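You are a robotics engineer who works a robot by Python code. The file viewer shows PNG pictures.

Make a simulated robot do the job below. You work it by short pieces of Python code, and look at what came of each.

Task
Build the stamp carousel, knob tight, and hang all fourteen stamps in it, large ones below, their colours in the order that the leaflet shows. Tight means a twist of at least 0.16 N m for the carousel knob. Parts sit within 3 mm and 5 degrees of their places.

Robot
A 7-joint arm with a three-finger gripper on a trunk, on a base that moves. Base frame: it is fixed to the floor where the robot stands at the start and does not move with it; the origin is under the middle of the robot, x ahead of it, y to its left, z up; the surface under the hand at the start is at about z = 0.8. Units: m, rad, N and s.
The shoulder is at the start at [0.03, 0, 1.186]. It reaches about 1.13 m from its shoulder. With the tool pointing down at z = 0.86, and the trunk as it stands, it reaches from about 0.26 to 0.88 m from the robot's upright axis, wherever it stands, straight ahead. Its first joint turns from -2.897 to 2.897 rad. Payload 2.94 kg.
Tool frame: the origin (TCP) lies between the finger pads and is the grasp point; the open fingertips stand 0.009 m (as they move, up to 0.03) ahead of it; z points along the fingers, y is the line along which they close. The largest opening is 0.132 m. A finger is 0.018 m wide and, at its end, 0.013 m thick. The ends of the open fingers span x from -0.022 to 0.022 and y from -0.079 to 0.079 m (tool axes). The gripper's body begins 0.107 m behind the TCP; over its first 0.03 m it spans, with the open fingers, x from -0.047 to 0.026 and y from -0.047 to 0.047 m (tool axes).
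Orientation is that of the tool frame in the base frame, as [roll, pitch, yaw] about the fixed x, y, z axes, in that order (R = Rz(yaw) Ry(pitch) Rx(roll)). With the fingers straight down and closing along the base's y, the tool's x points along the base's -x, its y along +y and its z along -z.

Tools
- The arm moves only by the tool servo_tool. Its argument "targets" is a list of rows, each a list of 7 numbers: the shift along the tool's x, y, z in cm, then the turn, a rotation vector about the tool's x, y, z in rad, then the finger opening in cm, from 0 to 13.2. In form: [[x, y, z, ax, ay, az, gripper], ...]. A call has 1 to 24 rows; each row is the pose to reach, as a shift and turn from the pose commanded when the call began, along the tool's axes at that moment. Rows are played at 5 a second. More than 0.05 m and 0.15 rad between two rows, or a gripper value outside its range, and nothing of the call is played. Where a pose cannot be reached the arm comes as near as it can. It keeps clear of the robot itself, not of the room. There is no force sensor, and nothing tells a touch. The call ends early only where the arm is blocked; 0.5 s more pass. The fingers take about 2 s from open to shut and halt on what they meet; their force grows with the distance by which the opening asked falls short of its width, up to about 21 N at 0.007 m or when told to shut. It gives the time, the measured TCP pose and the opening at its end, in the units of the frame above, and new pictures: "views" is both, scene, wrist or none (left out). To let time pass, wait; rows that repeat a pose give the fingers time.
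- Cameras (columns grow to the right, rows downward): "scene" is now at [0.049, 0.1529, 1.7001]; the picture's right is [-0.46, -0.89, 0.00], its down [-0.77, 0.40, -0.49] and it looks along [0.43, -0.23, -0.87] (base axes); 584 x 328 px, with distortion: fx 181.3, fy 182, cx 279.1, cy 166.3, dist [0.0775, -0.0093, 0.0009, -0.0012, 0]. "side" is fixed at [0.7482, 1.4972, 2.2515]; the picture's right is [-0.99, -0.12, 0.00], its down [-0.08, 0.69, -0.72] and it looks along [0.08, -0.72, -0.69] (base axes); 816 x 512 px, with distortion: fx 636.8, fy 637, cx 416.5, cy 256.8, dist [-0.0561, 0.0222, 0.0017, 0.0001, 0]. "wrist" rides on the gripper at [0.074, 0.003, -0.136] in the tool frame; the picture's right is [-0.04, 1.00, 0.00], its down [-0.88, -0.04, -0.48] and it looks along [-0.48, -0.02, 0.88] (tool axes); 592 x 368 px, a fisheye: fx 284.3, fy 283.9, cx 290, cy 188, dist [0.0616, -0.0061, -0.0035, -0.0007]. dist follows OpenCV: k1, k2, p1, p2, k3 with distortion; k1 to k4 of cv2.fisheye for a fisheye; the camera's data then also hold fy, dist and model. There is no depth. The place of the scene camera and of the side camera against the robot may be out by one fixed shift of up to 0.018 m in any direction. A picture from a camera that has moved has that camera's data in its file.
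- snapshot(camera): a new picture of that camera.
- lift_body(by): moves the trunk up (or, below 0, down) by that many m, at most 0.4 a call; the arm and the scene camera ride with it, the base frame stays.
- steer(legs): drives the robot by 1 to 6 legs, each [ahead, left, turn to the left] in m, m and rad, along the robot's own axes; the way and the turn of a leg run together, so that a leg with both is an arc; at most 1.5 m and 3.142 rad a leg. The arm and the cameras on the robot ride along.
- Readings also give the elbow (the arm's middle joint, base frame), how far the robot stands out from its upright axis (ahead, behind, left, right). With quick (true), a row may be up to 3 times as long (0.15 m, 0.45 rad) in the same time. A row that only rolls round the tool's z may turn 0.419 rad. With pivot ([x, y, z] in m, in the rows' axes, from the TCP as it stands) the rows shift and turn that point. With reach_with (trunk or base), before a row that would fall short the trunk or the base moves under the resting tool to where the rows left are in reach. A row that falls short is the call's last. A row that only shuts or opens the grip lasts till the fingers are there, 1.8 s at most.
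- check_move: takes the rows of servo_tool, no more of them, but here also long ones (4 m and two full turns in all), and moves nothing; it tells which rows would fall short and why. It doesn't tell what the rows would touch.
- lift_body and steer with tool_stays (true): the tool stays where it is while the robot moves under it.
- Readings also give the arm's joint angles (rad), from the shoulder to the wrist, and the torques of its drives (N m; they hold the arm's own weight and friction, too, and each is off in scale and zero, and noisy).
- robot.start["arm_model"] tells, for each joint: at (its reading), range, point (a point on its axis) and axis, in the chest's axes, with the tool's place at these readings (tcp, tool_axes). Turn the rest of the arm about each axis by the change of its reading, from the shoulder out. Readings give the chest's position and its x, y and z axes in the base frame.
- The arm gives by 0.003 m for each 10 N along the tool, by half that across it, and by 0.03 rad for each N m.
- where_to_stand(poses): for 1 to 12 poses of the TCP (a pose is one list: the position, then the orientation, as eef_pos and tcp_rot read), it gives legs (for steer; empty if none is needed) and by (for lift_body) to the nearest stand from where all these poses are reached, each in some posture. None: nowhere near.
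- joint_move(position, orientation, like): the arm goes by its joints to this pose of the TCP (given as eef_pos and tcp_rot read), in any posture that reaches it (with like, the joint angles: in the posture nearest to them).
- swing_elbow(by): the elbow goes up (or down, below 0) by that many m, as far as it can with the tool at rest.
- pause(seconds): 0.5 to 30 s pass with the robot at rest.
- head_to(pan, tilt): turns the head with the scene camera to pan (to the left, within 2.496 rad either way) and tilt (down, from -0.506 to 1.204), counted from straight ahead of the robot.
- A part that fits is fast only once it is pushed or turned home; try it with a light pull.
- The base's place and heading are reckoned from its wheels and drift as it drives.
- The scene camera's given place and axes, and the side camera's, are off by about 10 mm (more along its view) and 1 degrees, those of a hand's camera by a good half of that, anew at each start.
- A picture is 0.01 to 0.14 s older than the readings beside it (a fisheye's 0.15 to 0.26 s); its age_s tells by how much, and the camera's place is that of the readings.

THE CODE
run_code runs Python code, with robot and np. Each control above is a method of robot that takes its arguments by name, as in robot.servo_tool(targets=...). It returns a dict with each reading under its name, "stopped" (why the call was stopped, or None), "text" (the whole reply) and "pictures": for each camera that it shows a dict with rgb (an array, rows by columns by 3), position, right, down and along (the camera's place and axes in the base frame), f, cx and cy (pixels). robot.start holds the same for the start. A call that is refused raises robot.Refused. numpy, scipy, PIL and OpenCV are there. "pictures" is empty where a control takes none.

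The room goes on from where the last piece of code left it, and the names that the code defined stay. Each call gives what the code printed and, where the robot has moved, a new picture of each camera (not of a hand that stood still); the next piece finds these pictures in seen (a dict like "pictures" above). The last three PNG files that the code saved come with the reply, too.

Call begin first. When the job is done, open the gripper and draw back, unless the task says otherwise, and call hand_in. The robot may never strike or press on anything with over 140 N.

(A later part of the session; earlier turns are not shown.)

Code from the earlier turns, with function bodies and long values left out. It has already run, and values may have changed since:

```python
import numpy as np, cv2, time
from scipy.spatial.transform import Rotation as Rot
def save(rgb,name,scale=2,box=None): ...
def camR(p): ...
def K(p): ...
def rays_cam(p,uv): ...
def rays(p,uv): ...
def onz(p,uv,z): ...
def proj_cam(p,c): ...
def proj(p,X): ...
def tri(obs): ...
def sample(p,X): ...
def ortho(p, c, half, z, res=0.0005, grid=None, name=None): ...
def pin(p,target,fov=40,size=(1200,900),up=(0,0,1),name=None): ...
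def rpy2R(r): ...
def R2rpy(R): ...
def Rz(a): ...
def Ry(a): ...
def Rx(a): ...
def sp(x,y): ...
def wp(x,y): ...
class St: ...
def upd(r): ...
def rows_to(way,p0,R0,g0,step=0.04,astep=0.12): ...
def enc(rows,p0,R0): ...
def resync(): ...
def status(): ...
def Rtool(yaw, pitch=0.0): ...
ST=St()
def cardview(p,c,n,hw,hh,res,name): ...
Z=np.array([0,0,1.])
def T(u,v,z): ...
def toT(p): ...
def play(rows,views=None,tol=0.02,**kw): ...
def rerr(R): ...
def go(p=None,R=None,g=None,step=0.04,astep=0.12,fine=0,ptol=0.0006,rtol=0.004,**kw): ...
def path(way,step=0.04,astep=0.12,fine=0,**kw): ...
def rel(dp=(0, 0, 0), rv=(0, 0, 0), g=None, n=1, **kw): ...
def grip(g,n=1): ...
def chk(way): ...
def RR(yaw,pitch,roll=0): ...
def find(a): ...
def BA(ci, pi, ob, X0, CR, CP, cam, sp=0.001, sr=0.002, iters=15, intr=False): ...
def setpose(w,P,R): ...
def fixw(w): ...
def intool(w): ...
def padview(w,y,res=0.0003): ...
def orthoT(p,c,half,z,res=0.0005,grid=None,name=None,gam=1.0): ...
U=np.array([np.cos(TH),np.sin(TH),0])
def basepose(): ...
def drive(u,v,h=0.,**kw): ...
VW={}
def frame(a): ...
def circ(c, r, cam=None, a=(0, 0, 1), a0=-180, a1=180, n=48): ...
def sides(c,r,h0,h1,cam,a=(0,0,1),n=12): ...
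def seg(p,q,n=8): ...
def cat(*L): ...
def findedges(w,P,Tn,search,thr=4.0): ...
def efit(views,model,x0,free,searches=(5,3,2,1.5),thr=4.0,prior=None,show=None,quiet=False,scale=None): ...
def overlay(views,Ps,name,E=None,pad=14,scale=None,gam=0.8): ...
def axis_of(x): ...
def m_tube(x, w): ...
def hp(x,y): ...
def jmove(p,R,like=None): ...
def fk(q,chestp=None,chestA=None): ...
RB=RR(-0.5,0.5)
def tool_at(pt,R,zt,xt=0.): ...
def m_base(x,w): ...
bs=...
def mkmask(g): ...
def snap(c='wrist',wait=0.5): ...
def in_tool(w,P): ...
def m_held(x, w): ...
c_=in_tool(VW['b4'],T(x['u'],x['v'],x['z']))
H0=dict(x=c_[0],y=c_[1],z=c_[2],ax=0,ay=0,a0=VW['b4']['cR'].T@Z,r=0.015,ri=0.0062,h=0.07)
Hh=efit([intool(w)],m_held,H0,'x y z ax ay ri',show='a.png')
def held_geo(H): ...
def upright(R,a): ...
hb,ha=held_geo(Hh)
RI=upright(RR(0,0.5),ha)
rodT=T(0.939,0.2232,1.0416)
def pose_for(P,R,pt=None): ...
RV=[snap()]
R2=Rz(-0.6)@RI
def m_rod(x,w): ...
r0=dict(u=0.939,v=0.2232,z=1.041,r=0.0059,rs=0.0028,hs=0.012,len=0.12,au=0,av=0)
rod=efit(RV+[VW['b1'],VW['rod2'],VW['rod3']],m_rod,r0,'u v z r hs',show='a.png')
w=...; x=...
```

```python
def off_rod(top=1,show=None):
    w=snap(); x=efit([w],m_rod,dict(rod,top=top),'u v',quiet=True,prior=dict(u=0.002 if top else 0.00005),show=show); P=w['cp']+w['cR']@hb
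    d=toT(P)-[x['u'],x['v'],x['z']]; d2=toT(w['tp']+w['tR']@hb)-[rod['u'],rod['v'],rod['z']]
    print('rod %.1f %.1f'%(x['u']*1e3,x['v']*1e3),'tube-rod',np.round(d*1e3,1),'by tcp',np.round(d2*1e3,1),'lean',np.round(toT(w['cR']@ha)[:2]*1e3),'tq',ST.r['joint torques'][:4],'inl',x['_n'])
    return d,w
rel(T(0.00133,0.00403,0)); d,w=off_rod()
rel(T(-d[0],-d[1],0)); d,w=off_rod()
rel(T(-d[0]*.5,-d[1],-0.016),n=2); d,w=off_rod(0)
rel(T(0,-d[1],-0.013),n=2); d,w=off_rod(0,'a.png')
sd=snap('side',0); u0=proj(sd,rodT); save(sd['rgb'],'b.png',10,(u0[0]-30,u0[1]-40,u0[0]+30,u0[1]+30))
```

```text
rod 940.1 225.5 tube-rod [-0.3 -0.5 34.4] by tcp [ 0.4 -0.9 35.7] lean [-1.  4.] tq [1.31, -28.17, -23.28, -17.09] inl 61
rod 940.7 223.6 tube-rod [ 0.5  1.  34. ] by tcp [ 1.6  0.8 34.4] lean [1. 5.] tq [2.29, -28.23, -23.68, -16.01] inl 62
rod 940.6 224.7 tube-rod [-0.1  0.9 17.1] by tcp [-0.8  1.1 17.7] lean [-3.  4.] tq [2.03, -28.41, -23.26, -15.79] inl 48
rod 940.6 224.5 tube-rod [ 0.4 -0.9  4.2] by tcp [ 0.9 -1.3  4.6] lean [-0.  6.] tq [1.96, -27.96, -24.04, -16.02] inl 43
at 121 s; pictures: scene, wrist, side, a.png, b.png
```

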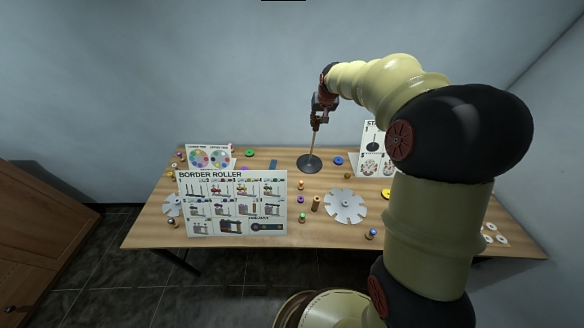

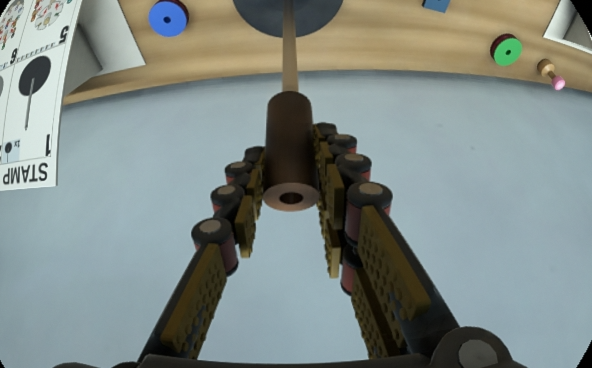

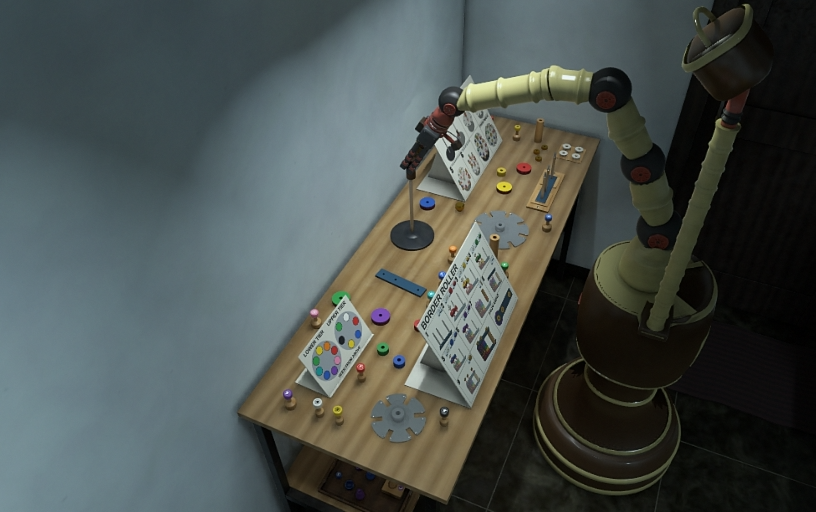

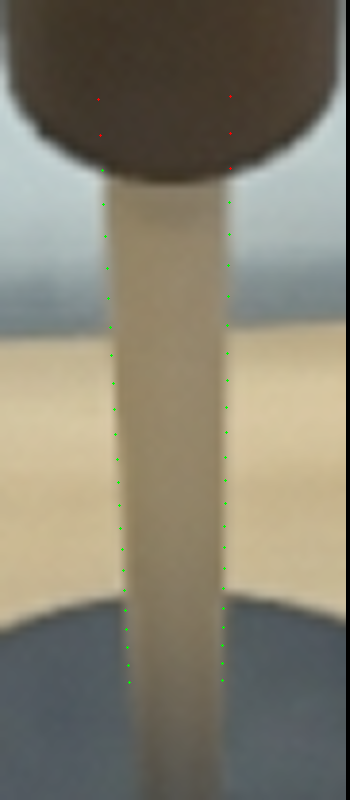

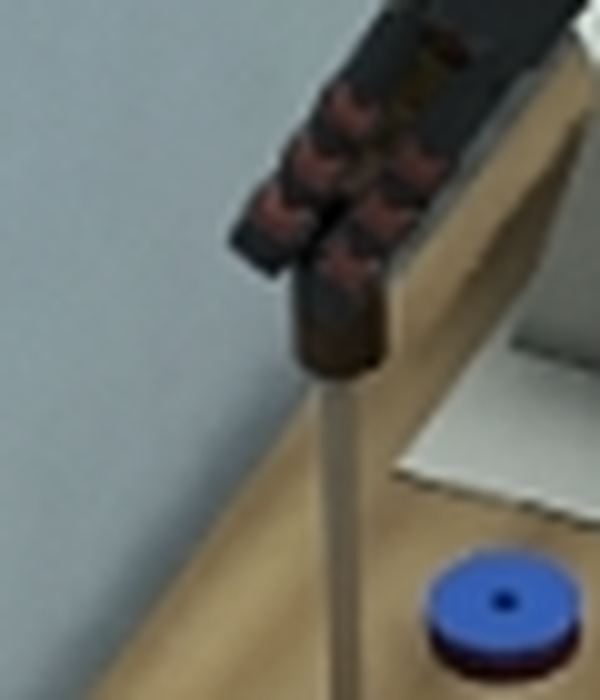

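```python
rel(T(-0.0002,0.0005,-0.002)); d,w=off_rod(0)
for i in range(3):
    rel(T(0,-d[1]*0.3,-0.003)); d,w=off_rod(0)
    if ST.r['joint torques'][1]>-24: break
x=efit([intool(w)],m_held,Hh,'x y z ax ay')
```

```text
rod 940.6 223.8 tube-rod [ 0.7 -0.7  3.3] by tcp [-0.8 -0.2  3.8] lean [-0.  6.] tq [1.74, -28.03, -23.88, -15.94] inl 41
rod 940.6 225.0 tube-rod [ 0.3 -0.5 -0.1] by tcp [-0.6  0.6  0.1] lean [-2.  4.] tq [1.84, -28.09, -23.98, -16.48] inl 42
rod 940.6 224.4 tube-rod [-0.1 -0.3 -2.4] by tcp [-0.1 -0.4 -1.9] lean [-0.  3.] tq [1.51, -28.08, -23.82, -16.01] inl 38
rod 940.6 224.0 tube-rod [ 0.4  0.3 -5.3] by tcp [ 0.4 -0.1 -6.9] lean [0. 1.] tq [1.0, -27.65, -24.32, -16.56] inl 34
x=-9.8(0.1) y=0.0(0.1) z=-2.5(0.2) ax=-0.1(1.6) ay=2.7(2.2) | inl 84/124 med 0.12
at 125 s; pictures: scene, wrist, side
```

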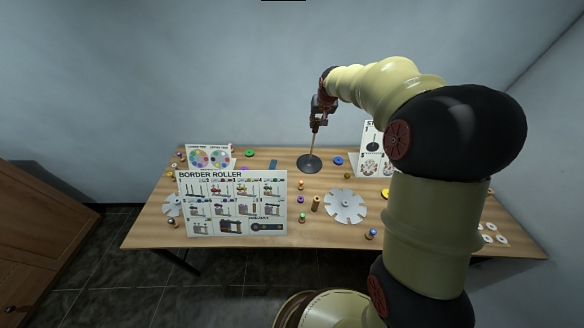

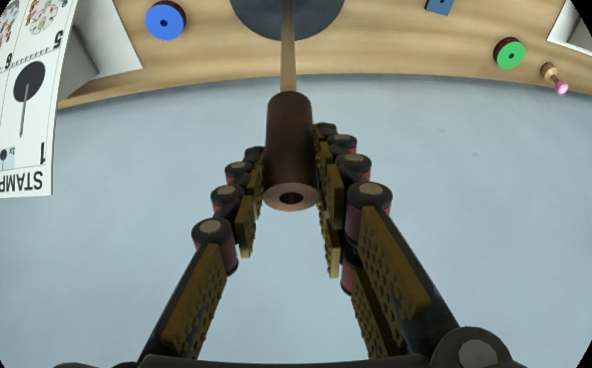

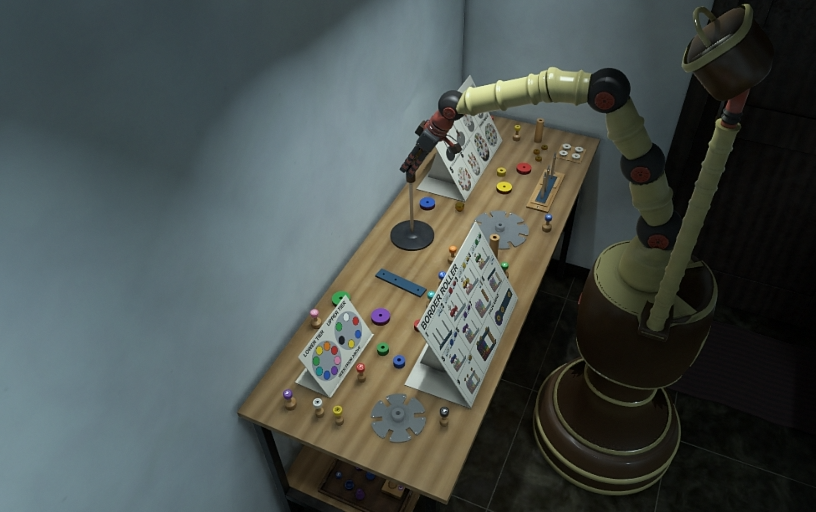

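```python
def m_foot(x,w): return circ(T(x['u'],x['v'],x['z']),0.006,w['position'],Z,-80,80,10)
for k in ('low1','rod2','rod3','b0'):
    for z in (0.822,0.828): efit([VW[k]],m_foot,dict(u=0.9405,v=0.224,z=z),'z',searches=(4,2))
def slide(zto,stepz=0.02,pt=None,R=None):
    R=RI if R is None else R; pt=hb if pt is None else pt
    while True:
        P=toT(ST.p+ST.R@pt); dz=max(zto-P[2],-stepz)
        if dz>-0.001: break
        rv=Rot.from_matrix(R@ST.R.T).as_rotvec()*0.4
        dp=T((rod['u']-P[0])*0.5,(rod['v']-P[1])*0.5,dz)-np.cross(rv,ST.R@pt)
        tq0=ST.r['joint torques']; rel(dp,rv,n=2); P2=toT(ST.p+ST.R@pt)
        print(np.round((P2-[rod['u'],rod['v'],0])*1e3,1),'q6',ST.r['joint angles'][5],'tq',ST.r['joint torques'][:4])
        if ST.r['joint torques'][1]-tq0[1]>3.5 or ST.r['stopped']: print('force!'); break
        if dz>-stepz+1e-9: break
slide(0.93)
w=snap(); save(w['rgb'],'a.png',2)
```

```text
z=823.4(0.2) | inl 10/10 med 0.06
z=823.4(0.2) | inl 10/10 med 0.07
z=820.8(0.7) | inl 7/10 med 0.57
z=820.8(0.7) | inl 7/10 med 0.56
z=824.2(0.4) | inl 10/10 med 0.08
z=824.2(0.4) | inl 10/10 med 0.07
z=819.9(0.4) | inl 10/10 med 0.10
z=819.9(0.4) | inl 10/10 med 0.09
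[  -1.1   -0.6 1017.8] q6 0.639 tq [1.63, -29.31, -23.7, -14.52]
[  0.4   0.3 997.7] q6 0.583 tq [1.28, -27.99, -22.46, -13.36]
[ -0.1   0.9 978. ] q6 0.559 tq [0.95, -29.45, -23.85, -14.02]
[  0.4  -1.6 958.9] q6 0.525 tq [3.88, -29.04, -25.15, -15.73]
[  0.4  -0.7 937.5] q6 0.485 tq [2.29, -28.25, -23.79, -15.5]
[  0.2   0.3 930.6] q6 0.476 tq [0.16, -28.66, -24.84, -16.18]
at 130 s; pictures: scene, wrist, side, a.png
```

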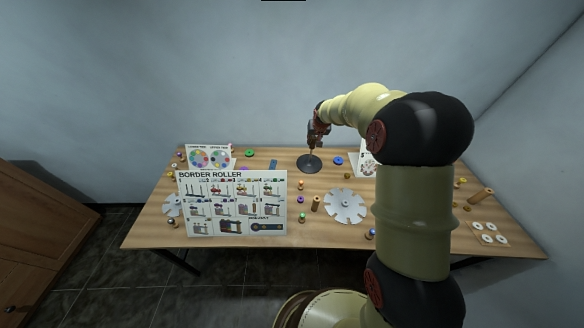

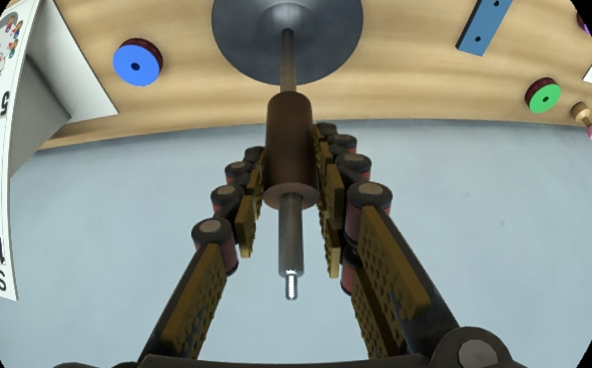

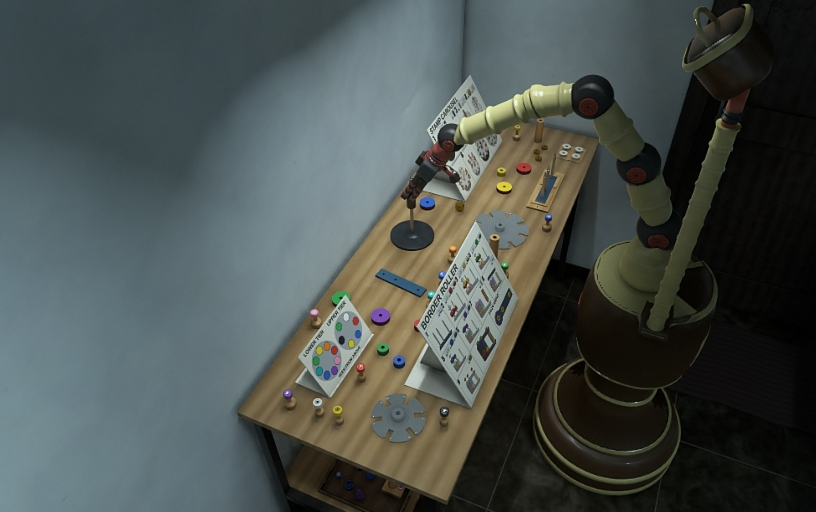

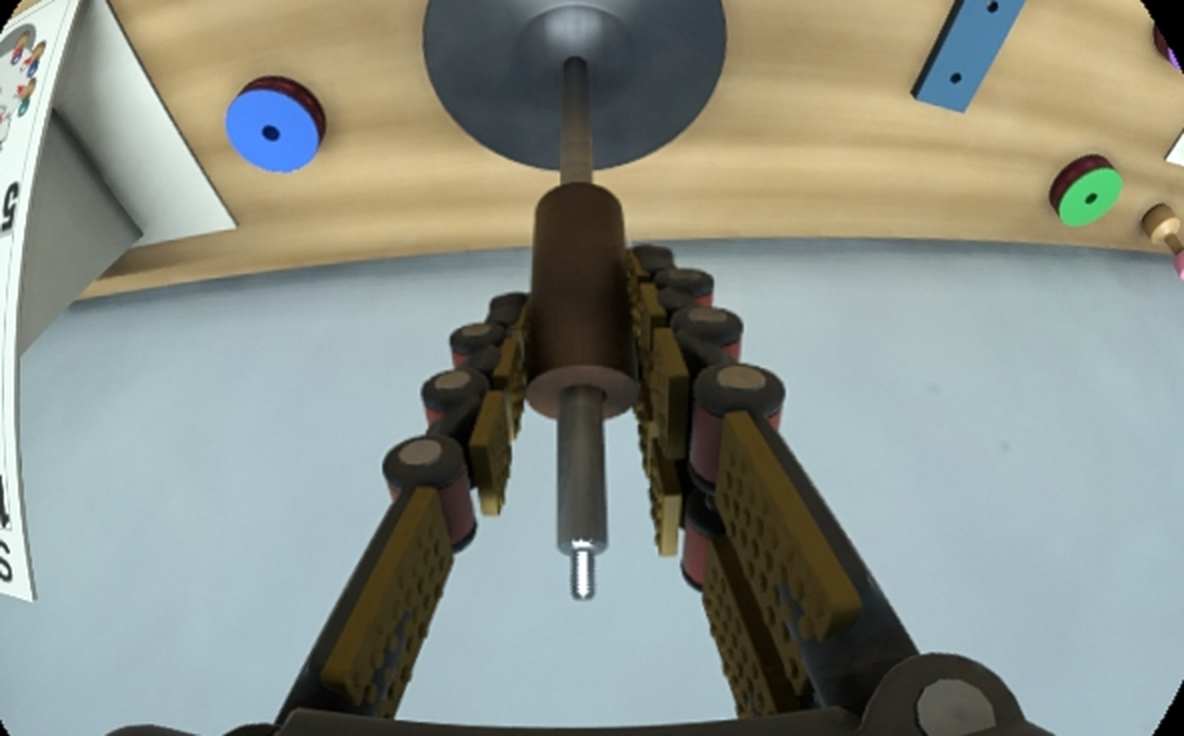

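```python
slide(0.832); slide(0.8245,0.004)
w=snap(); save(w['rgb'],'a.png',2)
print(grip(0.06)); w=snap()
x=efit([w],m_tube,dict(u=0.9405,v=0.224,z=0.893,h=0.07,r=0.015),'u v z',show='b.png')
rel(-U*0.06+Z*0.04,n=3); w=snap(); status()
x=efit([w],m_tube,dict(u=0.9405,v=0.224,z=0.893,h=0.07,r=0.015),'u v z')
x=efit([w],m_base,bs,'u v')
```

```text
[  0.8   0.9 910.1] q6 0.436 tq [1.59, -29.84, -24.8, -15.54]
[ -0.5   0.5 889.6] q6 0.387 tq [2.03, -30.16, -23.77, -13.56]
[  0.5   0.8 869.4] q6 0.354 tq [2.1, -29.41, -23.88, -14.22]
[ -0.8  -0.5 849.6] q6 0.316 tq [1.96, -30.14, -24.14, -12.52]
[  0.6   0.3 831.3] q6 0.286 tq [1.25, -31.4, -24.84, -13.49]
[  0.9  -0.3 828.8] q6 0.279 tq [1.93, -29.54, -23.7, -12.46]
[  1.4   0.8 826.8] q6 0.274 tq [0.26, -28.67, -22.06, -11.67]
[  0.2  -0.2 822.1] q6 0.274 tq [0.98, -30.27, -22.29, -10.96]
0.0601
u=940.7(0.3) v=224.8(0.0) z=892.3(0.2) | inl 56/70 med 0.15
t 140.5 p [ 0.896  -0.0534  0.9258] err mm [-1.9499 -0.0604  1.4797] rot err [ 0.0026 -0.0052 -0.0002] w 0.0601 
 q [-0.077, 0.382, 0.188, 1.808, -0.127, 0.264, 0.206] tq [2.18, -26.47, -22.5, -13.1, -0.02, -1.28, -0.01] 
 base [0.2009, 0.1122, -0.298] trunk [-0.125, 0.415] elbow [0.4625, 0.0534, 1.4354]
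u=940.6(0.3) v=225.9(0.1) z=890.4(0.2) | inl 63/70 med 0.11
u=938.5(0.1) v=225.8(0.1) | inl 44/60 med 0.18
at 141 s; pictures: scene, wrist, side, a.png, b.png
```

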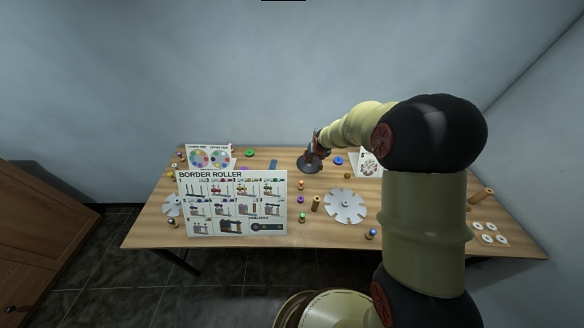

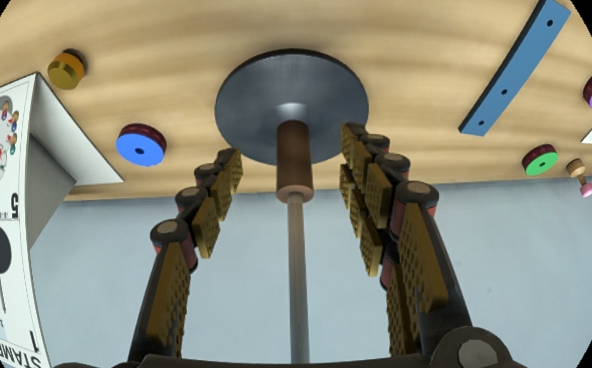

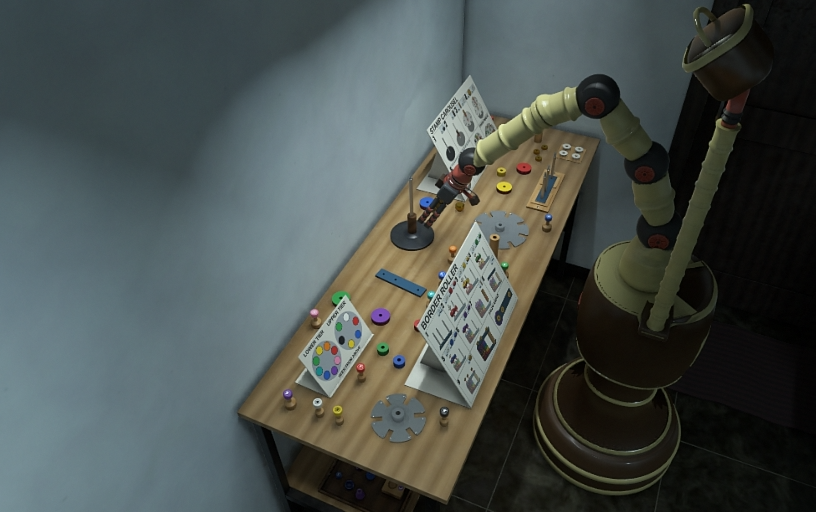

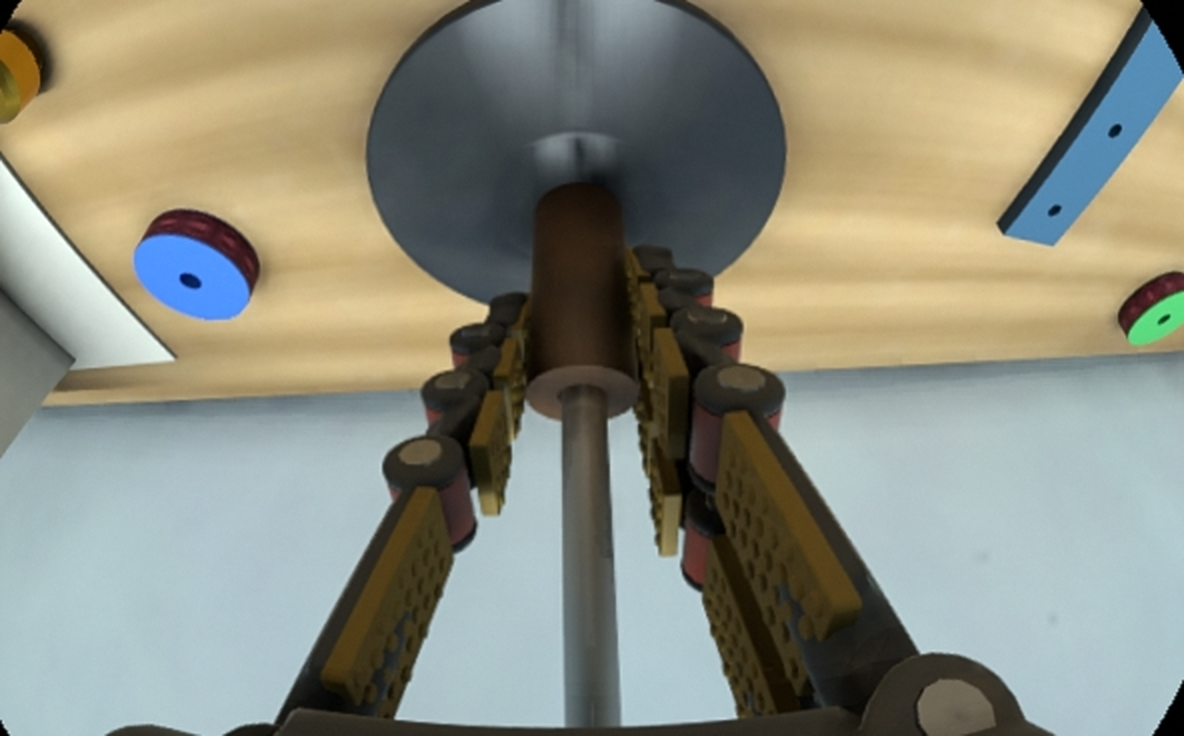

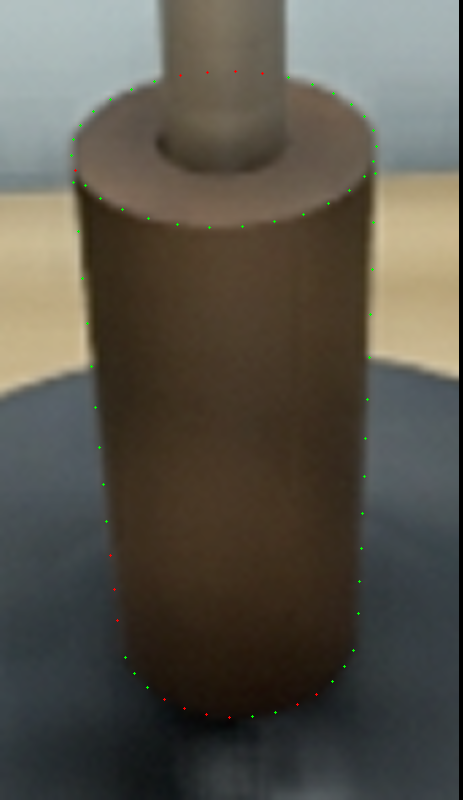

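```python
go(T(0.82,0.20,1.02),RR(0,0.35))
go(T(0.70,0.10,1.0),RR(0,0.1),g=0.10); VW['d0']=snap(); status()
go(T(0.66,0.08,0.93),RR(0,0.1)); VW['d1']=snap(); status()
go(T(0.68,0.08,0.95),RR(0.8,0.2)); VW['d2']=snap(); status()
save(VW['d1']['rgb'],'a.png',2.5); save(VW['d2']['rgb'],'b.png',2.5)
```

```text
t 144.2 p [ 0.6961 -0.1198  1.0011] err mm [-0.7414  0.2502  1.1   ] rot err [-0.0034 -0.0021 -0.0014] w 0.0997 
 q [0.155, 0.145, 0.129, 1.943, 0.019, 0.817, -0.154] tq [1.36, -19.76, -19.15, -13.64, -0.01, -0.08, 0.04] 
 base [0.2009, 0.1122, -0.298] trunk [-0.125, 0.415] elbow [0.3471, 0.0463, 1.4867]
t 146.4 p [ 0.6549 -0.1241  0.9277] err mm [ 2.2701  2.684  -2.3   ] rot err [ 0.0012  0.0049 -0.0001] w 0.0997 
 q [0.206, 0.15, 0.218, 2.053, 0.033, 0.621, -0.22] tq [2.43, -19.55, -18.77, -11.9, 0.09, -0.26, -0.08] 
 base [0.2009, 0.1122, -0.298] trunk [-0.13, 0.41] elbow [0.3589, 0.0308, 1.4805]
t 149.0 p [ 0.6716 -0.1334  0.9492] err mm [-0.0613 -0.4672 -0.8   ] rot err [ 0.0036 -0.0015 -0.0014] w 0.0997 
 q [0.291, 0.15, 0.229, 1.984, 0.281, 0.7, -1.286] tq [1.68, -20.43, -19.37, -12.17, 0.26, -0.03, -0.06] 
 base [0.2009, 0.1122, -0.298] trunk [-0.13, 0.41] elbow [0.3595, 0.02, 1.4791]
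at 149 s; pictures: scene, wrist, side, a.png, b.png
```

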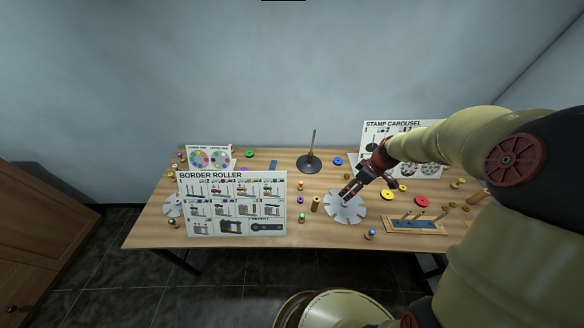

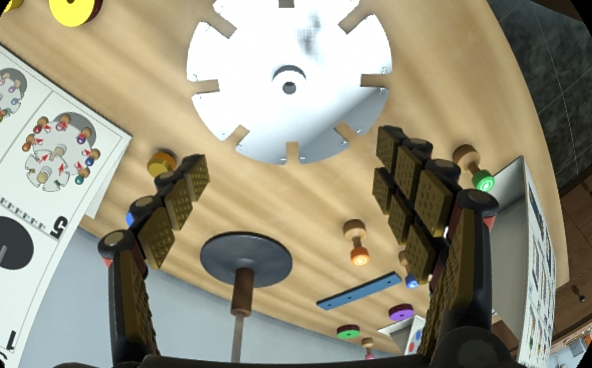

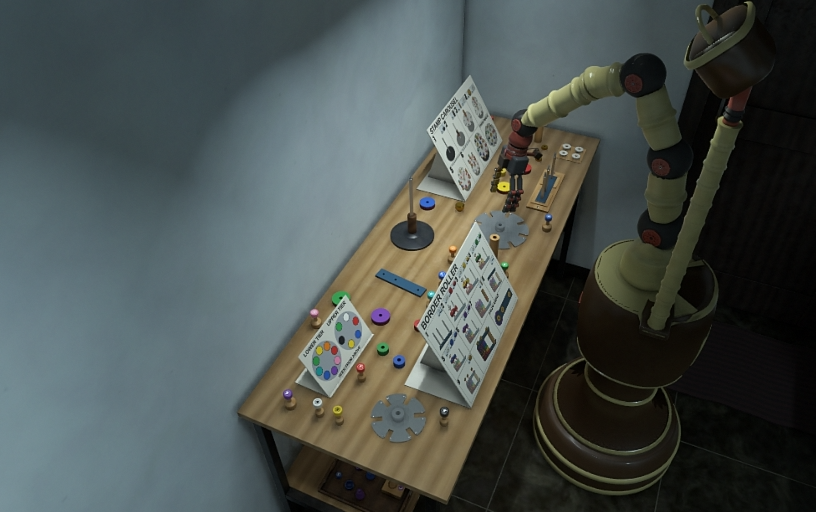

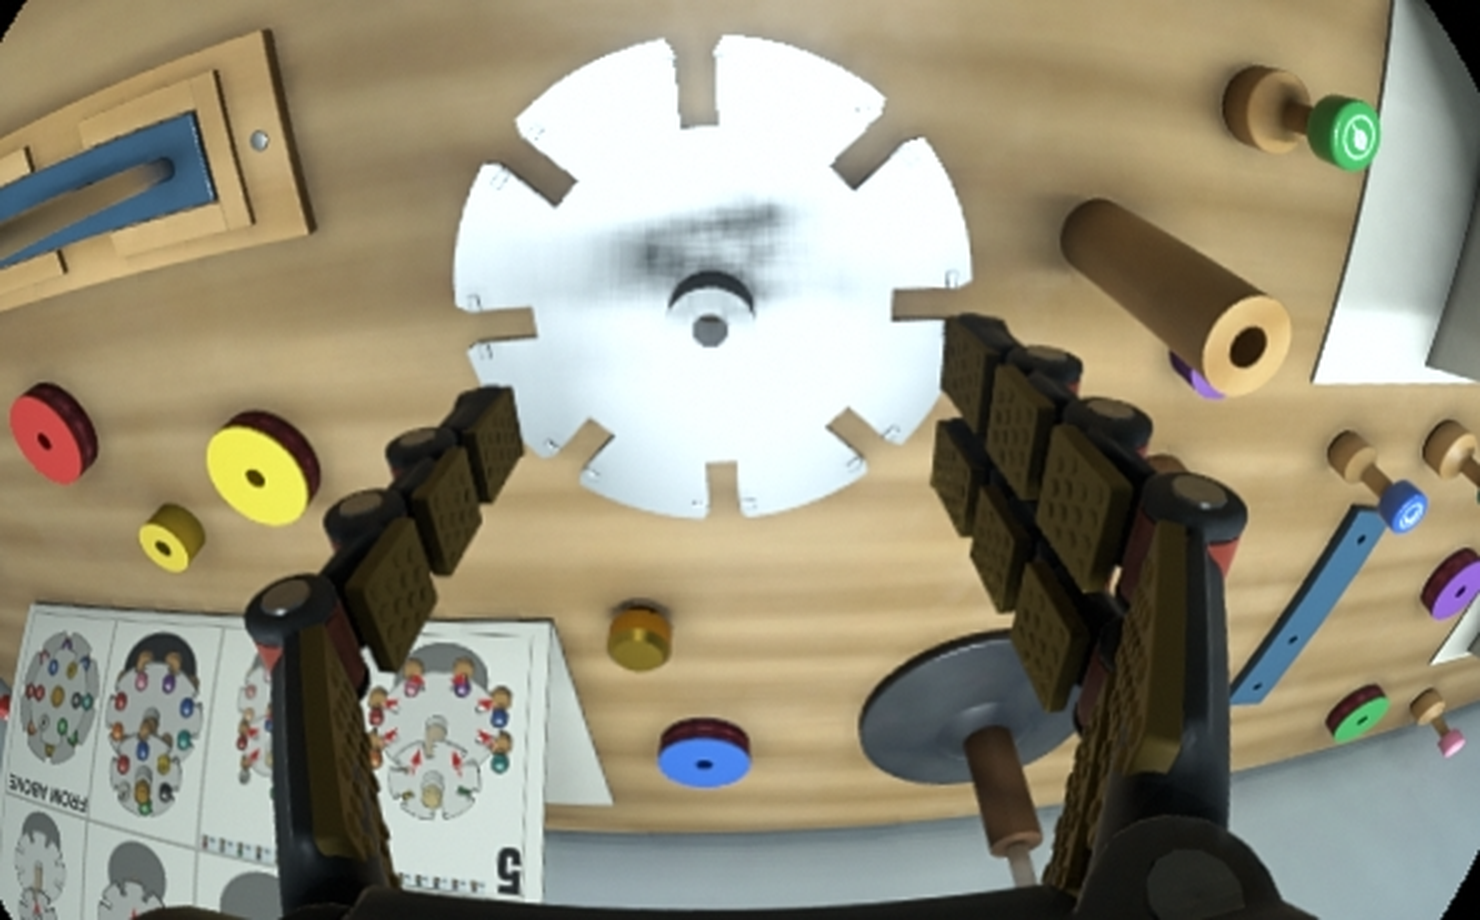

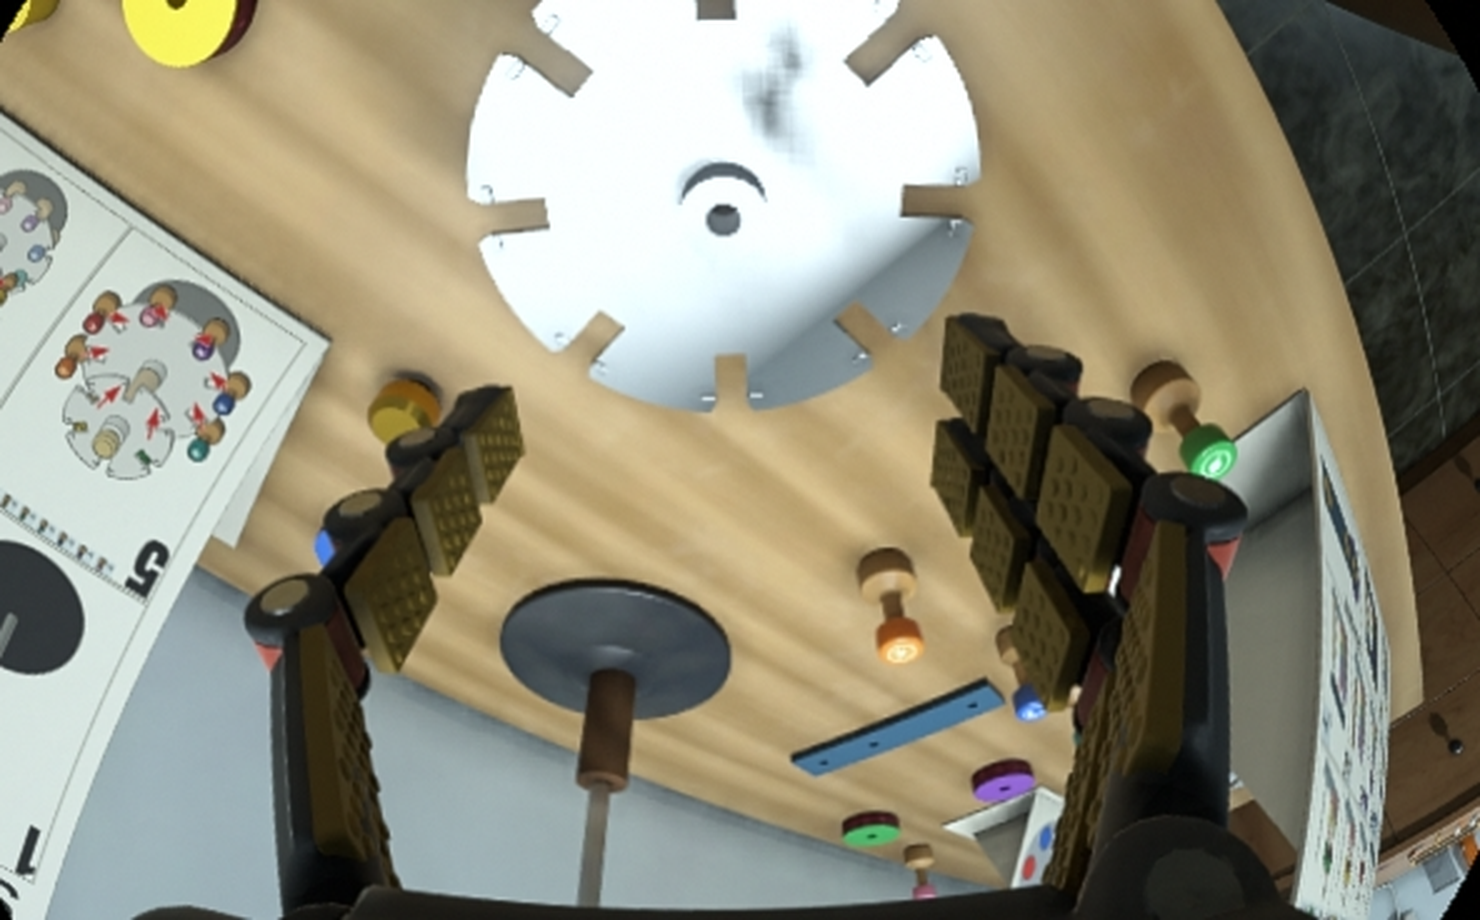

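```python
go(T(0.72,0.13,0.90),RR(0.95,0.45)); VW['d3']=snap(); status()
pin(VW['d3'],T(0.775,0.295,0.83),25,(700,800),name='b.png')
def m_disc(x,w,hub=True):
    cam=w['position']; a=axis_of(x); c=T(x['u'],x['v'],x['z']); N=x['N']; L=[]
    e1=U-a*(U@a); e1/=np.linalg.norm(e1); e2=np.cross(a,e1); th=x['th']*100   # th in units of 100 rad
    for k in range(N):
        t=th+k*2*np.pi/N; er=np.cos(t)*e1+np.sin(t)*e2; et=np.cross(a,er)
        def e(p,q,nout,n):
            P,Tn=seg(p,q,n); vis=((cam-P)@nout>0)&(x.get('low',0)>0); return P-np.outer(vis,a)*x['t'],Tn
        L.append(e(c+er*(x['ri']+0.002)+et*x['hw'],c+er*(x['R']-0.008)+et*x['hw'],-et,5))
        L.append(e(c+er*(x['ri']+0.002)-et*x['hw'],c+er*(x['R']-0.008)-et*x['hw'],et,5))
        L.append(e(c+er*x['ri']+et*x['hw']*0.6,c+er*x['ri']-et*x['hw']*0.6,er,3))
        d=(x['hw']+0.006)/x['R']; tt=t+np.linspace(d,2*np.pi/N-d,8); E=np.cos(tt)[:,None]*e1+np.sin(tt)[:,None]*e2
        P=c+x['R']*E; vis=(((cam-P)*E).sum(1)>0)&(x.get('low',0)>0)
        L.append((P-np.outer(vis,a)*x['t'],np.cross(a,E)))
    if x.get('hub',1):
        L+=[circ(c+a*x['hh'],x['rh'],cam,a,-70,70,10),circ(c,x['rh'],cam,a,-70,70,10),circ(c+a*x['hh'],0.0063,cam,a,n=16)]
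    return cat(*L)
c_=toT(onz(VW['d1'],wp(710,330),0.8245)); print(c_)
D0=dict(u=c_[0],v=c_[1],z=0.805,N=8,th=0.0,R=0.098,ri=0.07,hw=0.007,t=0.004,hh=0.02,rh=0.015,low=0)
dsc=efit([VW[k] for k in ('d1',)],m_disc,D0,'u v th R ri hw hh rh')
dsc=efit([VW[k] for k in ('d0','d1','d2')],m_disc,dsc,'u v z th R ri hw hh rh',show='a.png')
save(VW['d3']['rgb'],'c.png',2.5)
```

```text
t 150.7 p [ 0.726  -0.0983  0.9   ] err mm [ 0.9041 -0.6481  0.    ] rot err [-0.0013 -0.0022 -0.003 ] w 0.0997 
 q [0.297, 0.215, 0.356, 1.93, 0.778, 0.627, -1.873] tq [2.12, -22.18, -20.32, -10.66, 0.64, 0.49, -0.06] 
 base [0.2009, 0.1122, -0.298] trunk [-0.13, 0.41] elbow [0.396, -0.0096, 1.4515]
[0.6802 0.075  0.8245]
u=680.7(0.0) v=74.9(0.0) th=0.0(0.0) R=98.6(0.1) ri=67.7(0.1) hw=6.7(0.1) hh=18.7(0.3) rh=15.9(0.1) | inl 192/204 med 0.13
u=678.8(0.1) v=75.0(0.0) z=809.2(0.3) th=0.0(0.0) R=96.9(0.1) ri=66.6(0.1) hw=6.5(0.0) hh=17.8(0.4) rh=15.7(0.1) | inl 430/612 med 0.32
at 151 s; pictures: scene, wrist, side, b.png, a.png, c.png
```

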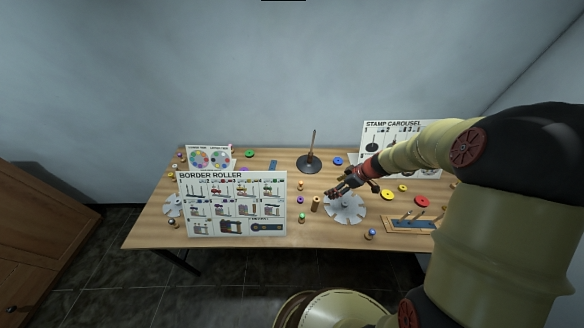

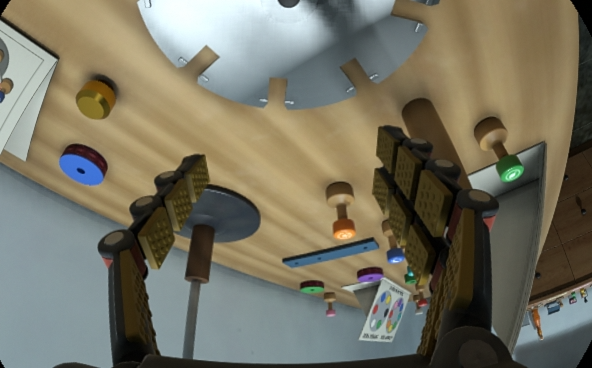

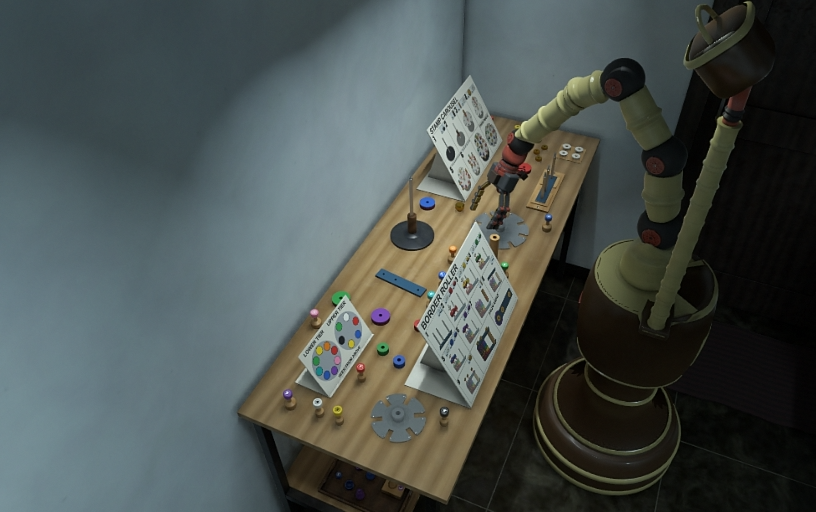

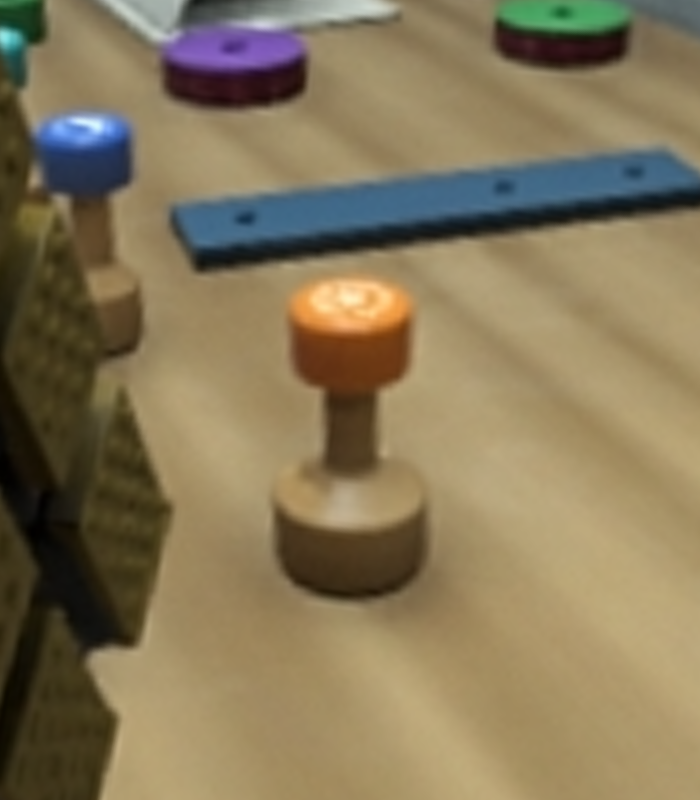

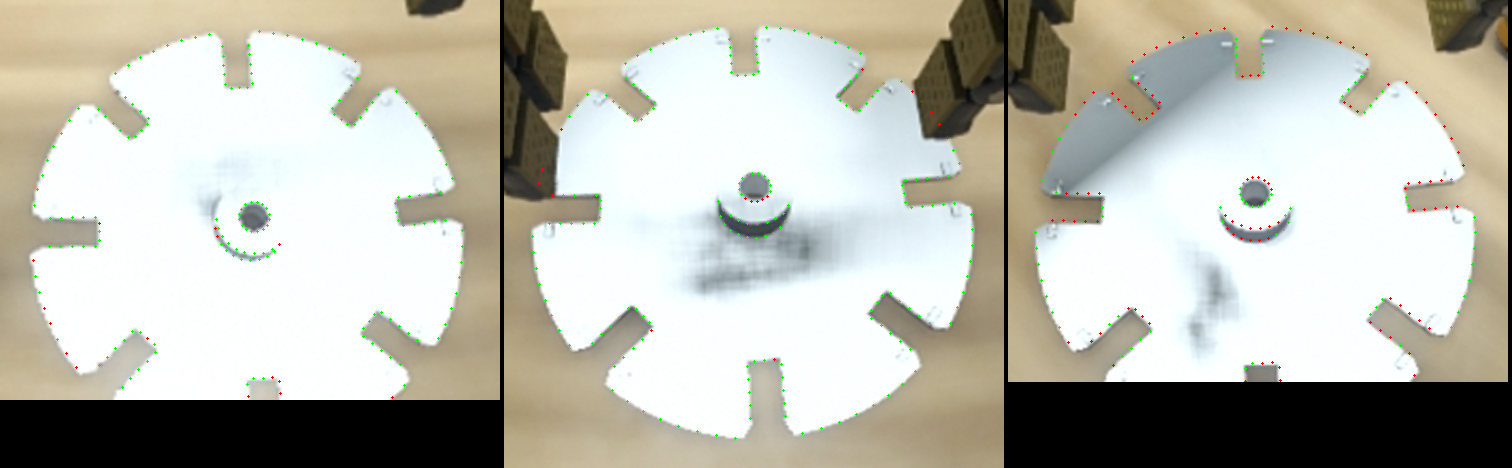

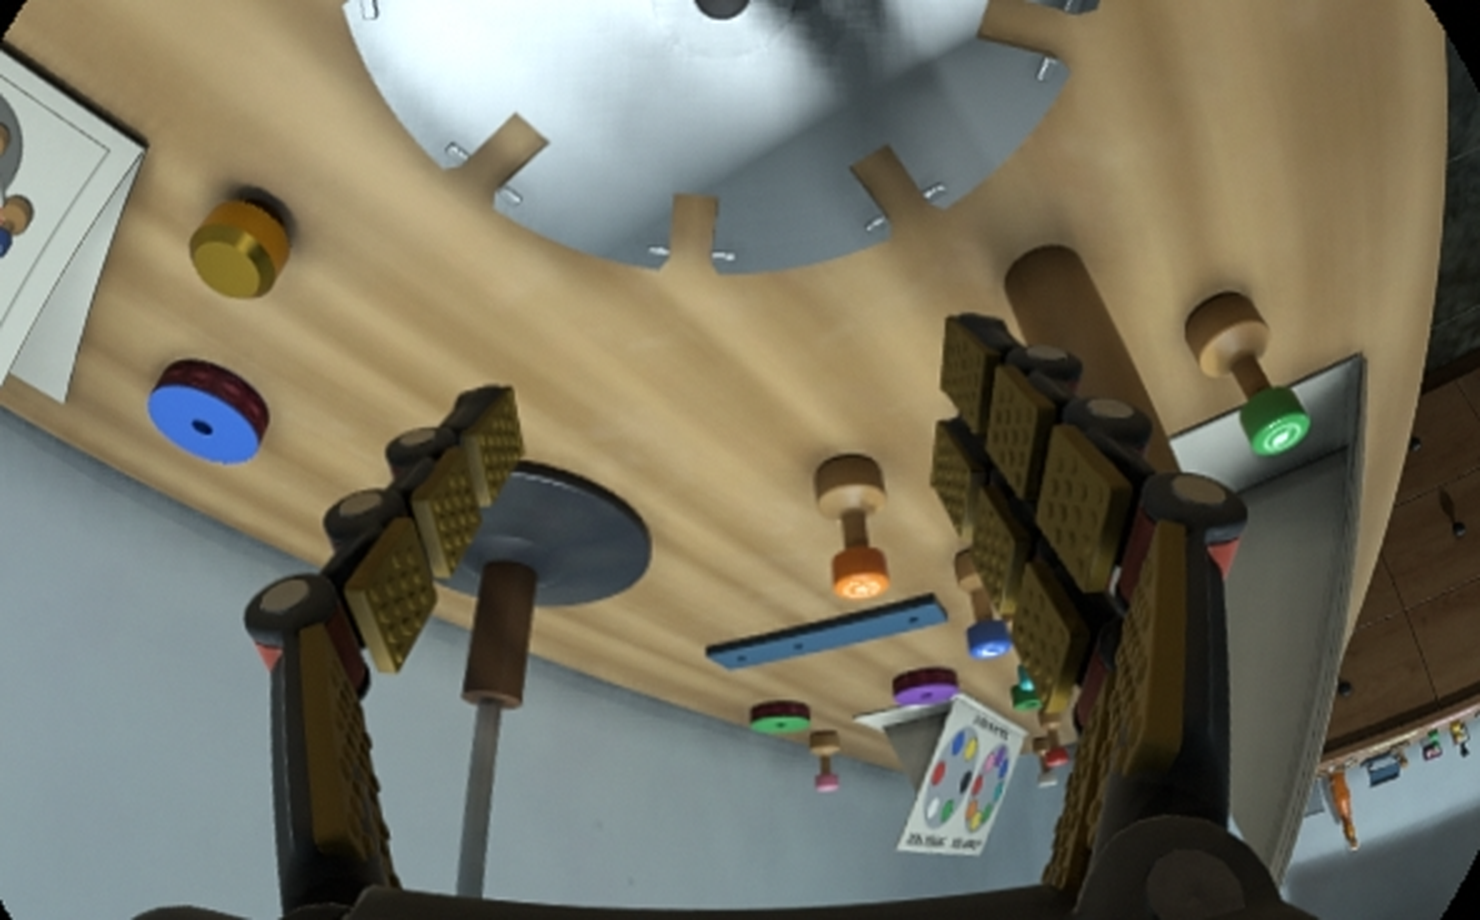

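```python
RDk=RR(0,0.44)
gD=T(0.6803,0.075,0.8204)
go(T(0.68,0.08,0.95),RR(0.3,0.35),g=0.05)
go(tool_at(gD+Z*0.05,RDk,0.024),RDk,fine=1); w=VW['d4']=snap(); status()
dsc0=dict(dsc,z=0.805,R=0.098,ri=0.0675,hw=0.007,hh=0.02,rh=0.0155,u=0.6803,v=0.075)
x=efit([w],m_disc,dsc0,'u v z th hh rh')
go(tool_at(gD+Z*0.015,RDk,0.024),RDk,fine=1); w=VW['d5']=snap(); status()
x=efit([w],m_disc,dsc0,'u v z th hh rh',show='a.png')
print('grip pt in tool',in_tool(w,T(x['u'],x['v'],x['z']+0.0154))*1e3, 'want', (np.array([0,0,0.024])-RDk.T@Z*0.015)*1e3)
```

```text
t 155.8 p [ 0.6613 -0.1364  0.8907] err mm [ 0.6179 -1.76   -1.414 ] rot err [-0.0014  0.0004  0.0052] w 0.0506 
 q [0.267, -0.005, 0.473, 2.142, 0.826, 0.148, -1.056] tq [1.91, -17.01, -18.4, -10.64, 0.18, -0.52, 0.03] 
 base [0.2009, 0.1122, -0.298] trunk [-0.13, 0.41] elbow [0.3404, 0.0312, 1.4709]
u=680.1(0.1) v=75.8(0.0) z=804.9(0.1) th=0.1(0.0) hh=18.8(0.2) rh=15.9(0.1) | inl 132/204 med 0.18
t 157.6 p [ 0.6604 -0.1367  0.8533] err mm [-0.2821 -2.06   -3.814 ] rot err [ 0.0004  0.003  -0.0043] w 0.0506 
 q [0.265, -0.089, 0.737, 1.995, 0.976, 0.126, -1.199] tq [2.21, -16.99, -19.98, -9.64, 0.2, -0.28, -0.05] 
 base [0.2009, 0.1122, -0.298] trunk [-0.13, 0.41] elbow [0.3519, 0.0269, 1.442]
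u=680.1(0.1) v=77.1(0.0) z=804.4(0.1) th=0.0(0.0) hh=18.9(0.1) rh=15.9(0.1) | inl 131/204 med 0.19
grip pt in tool [ 6.1197  2.4094 34.9431] want [ 6.3891  0.     37.5713]
at 158 s; pictures: scene, wrist, side, a.png
```

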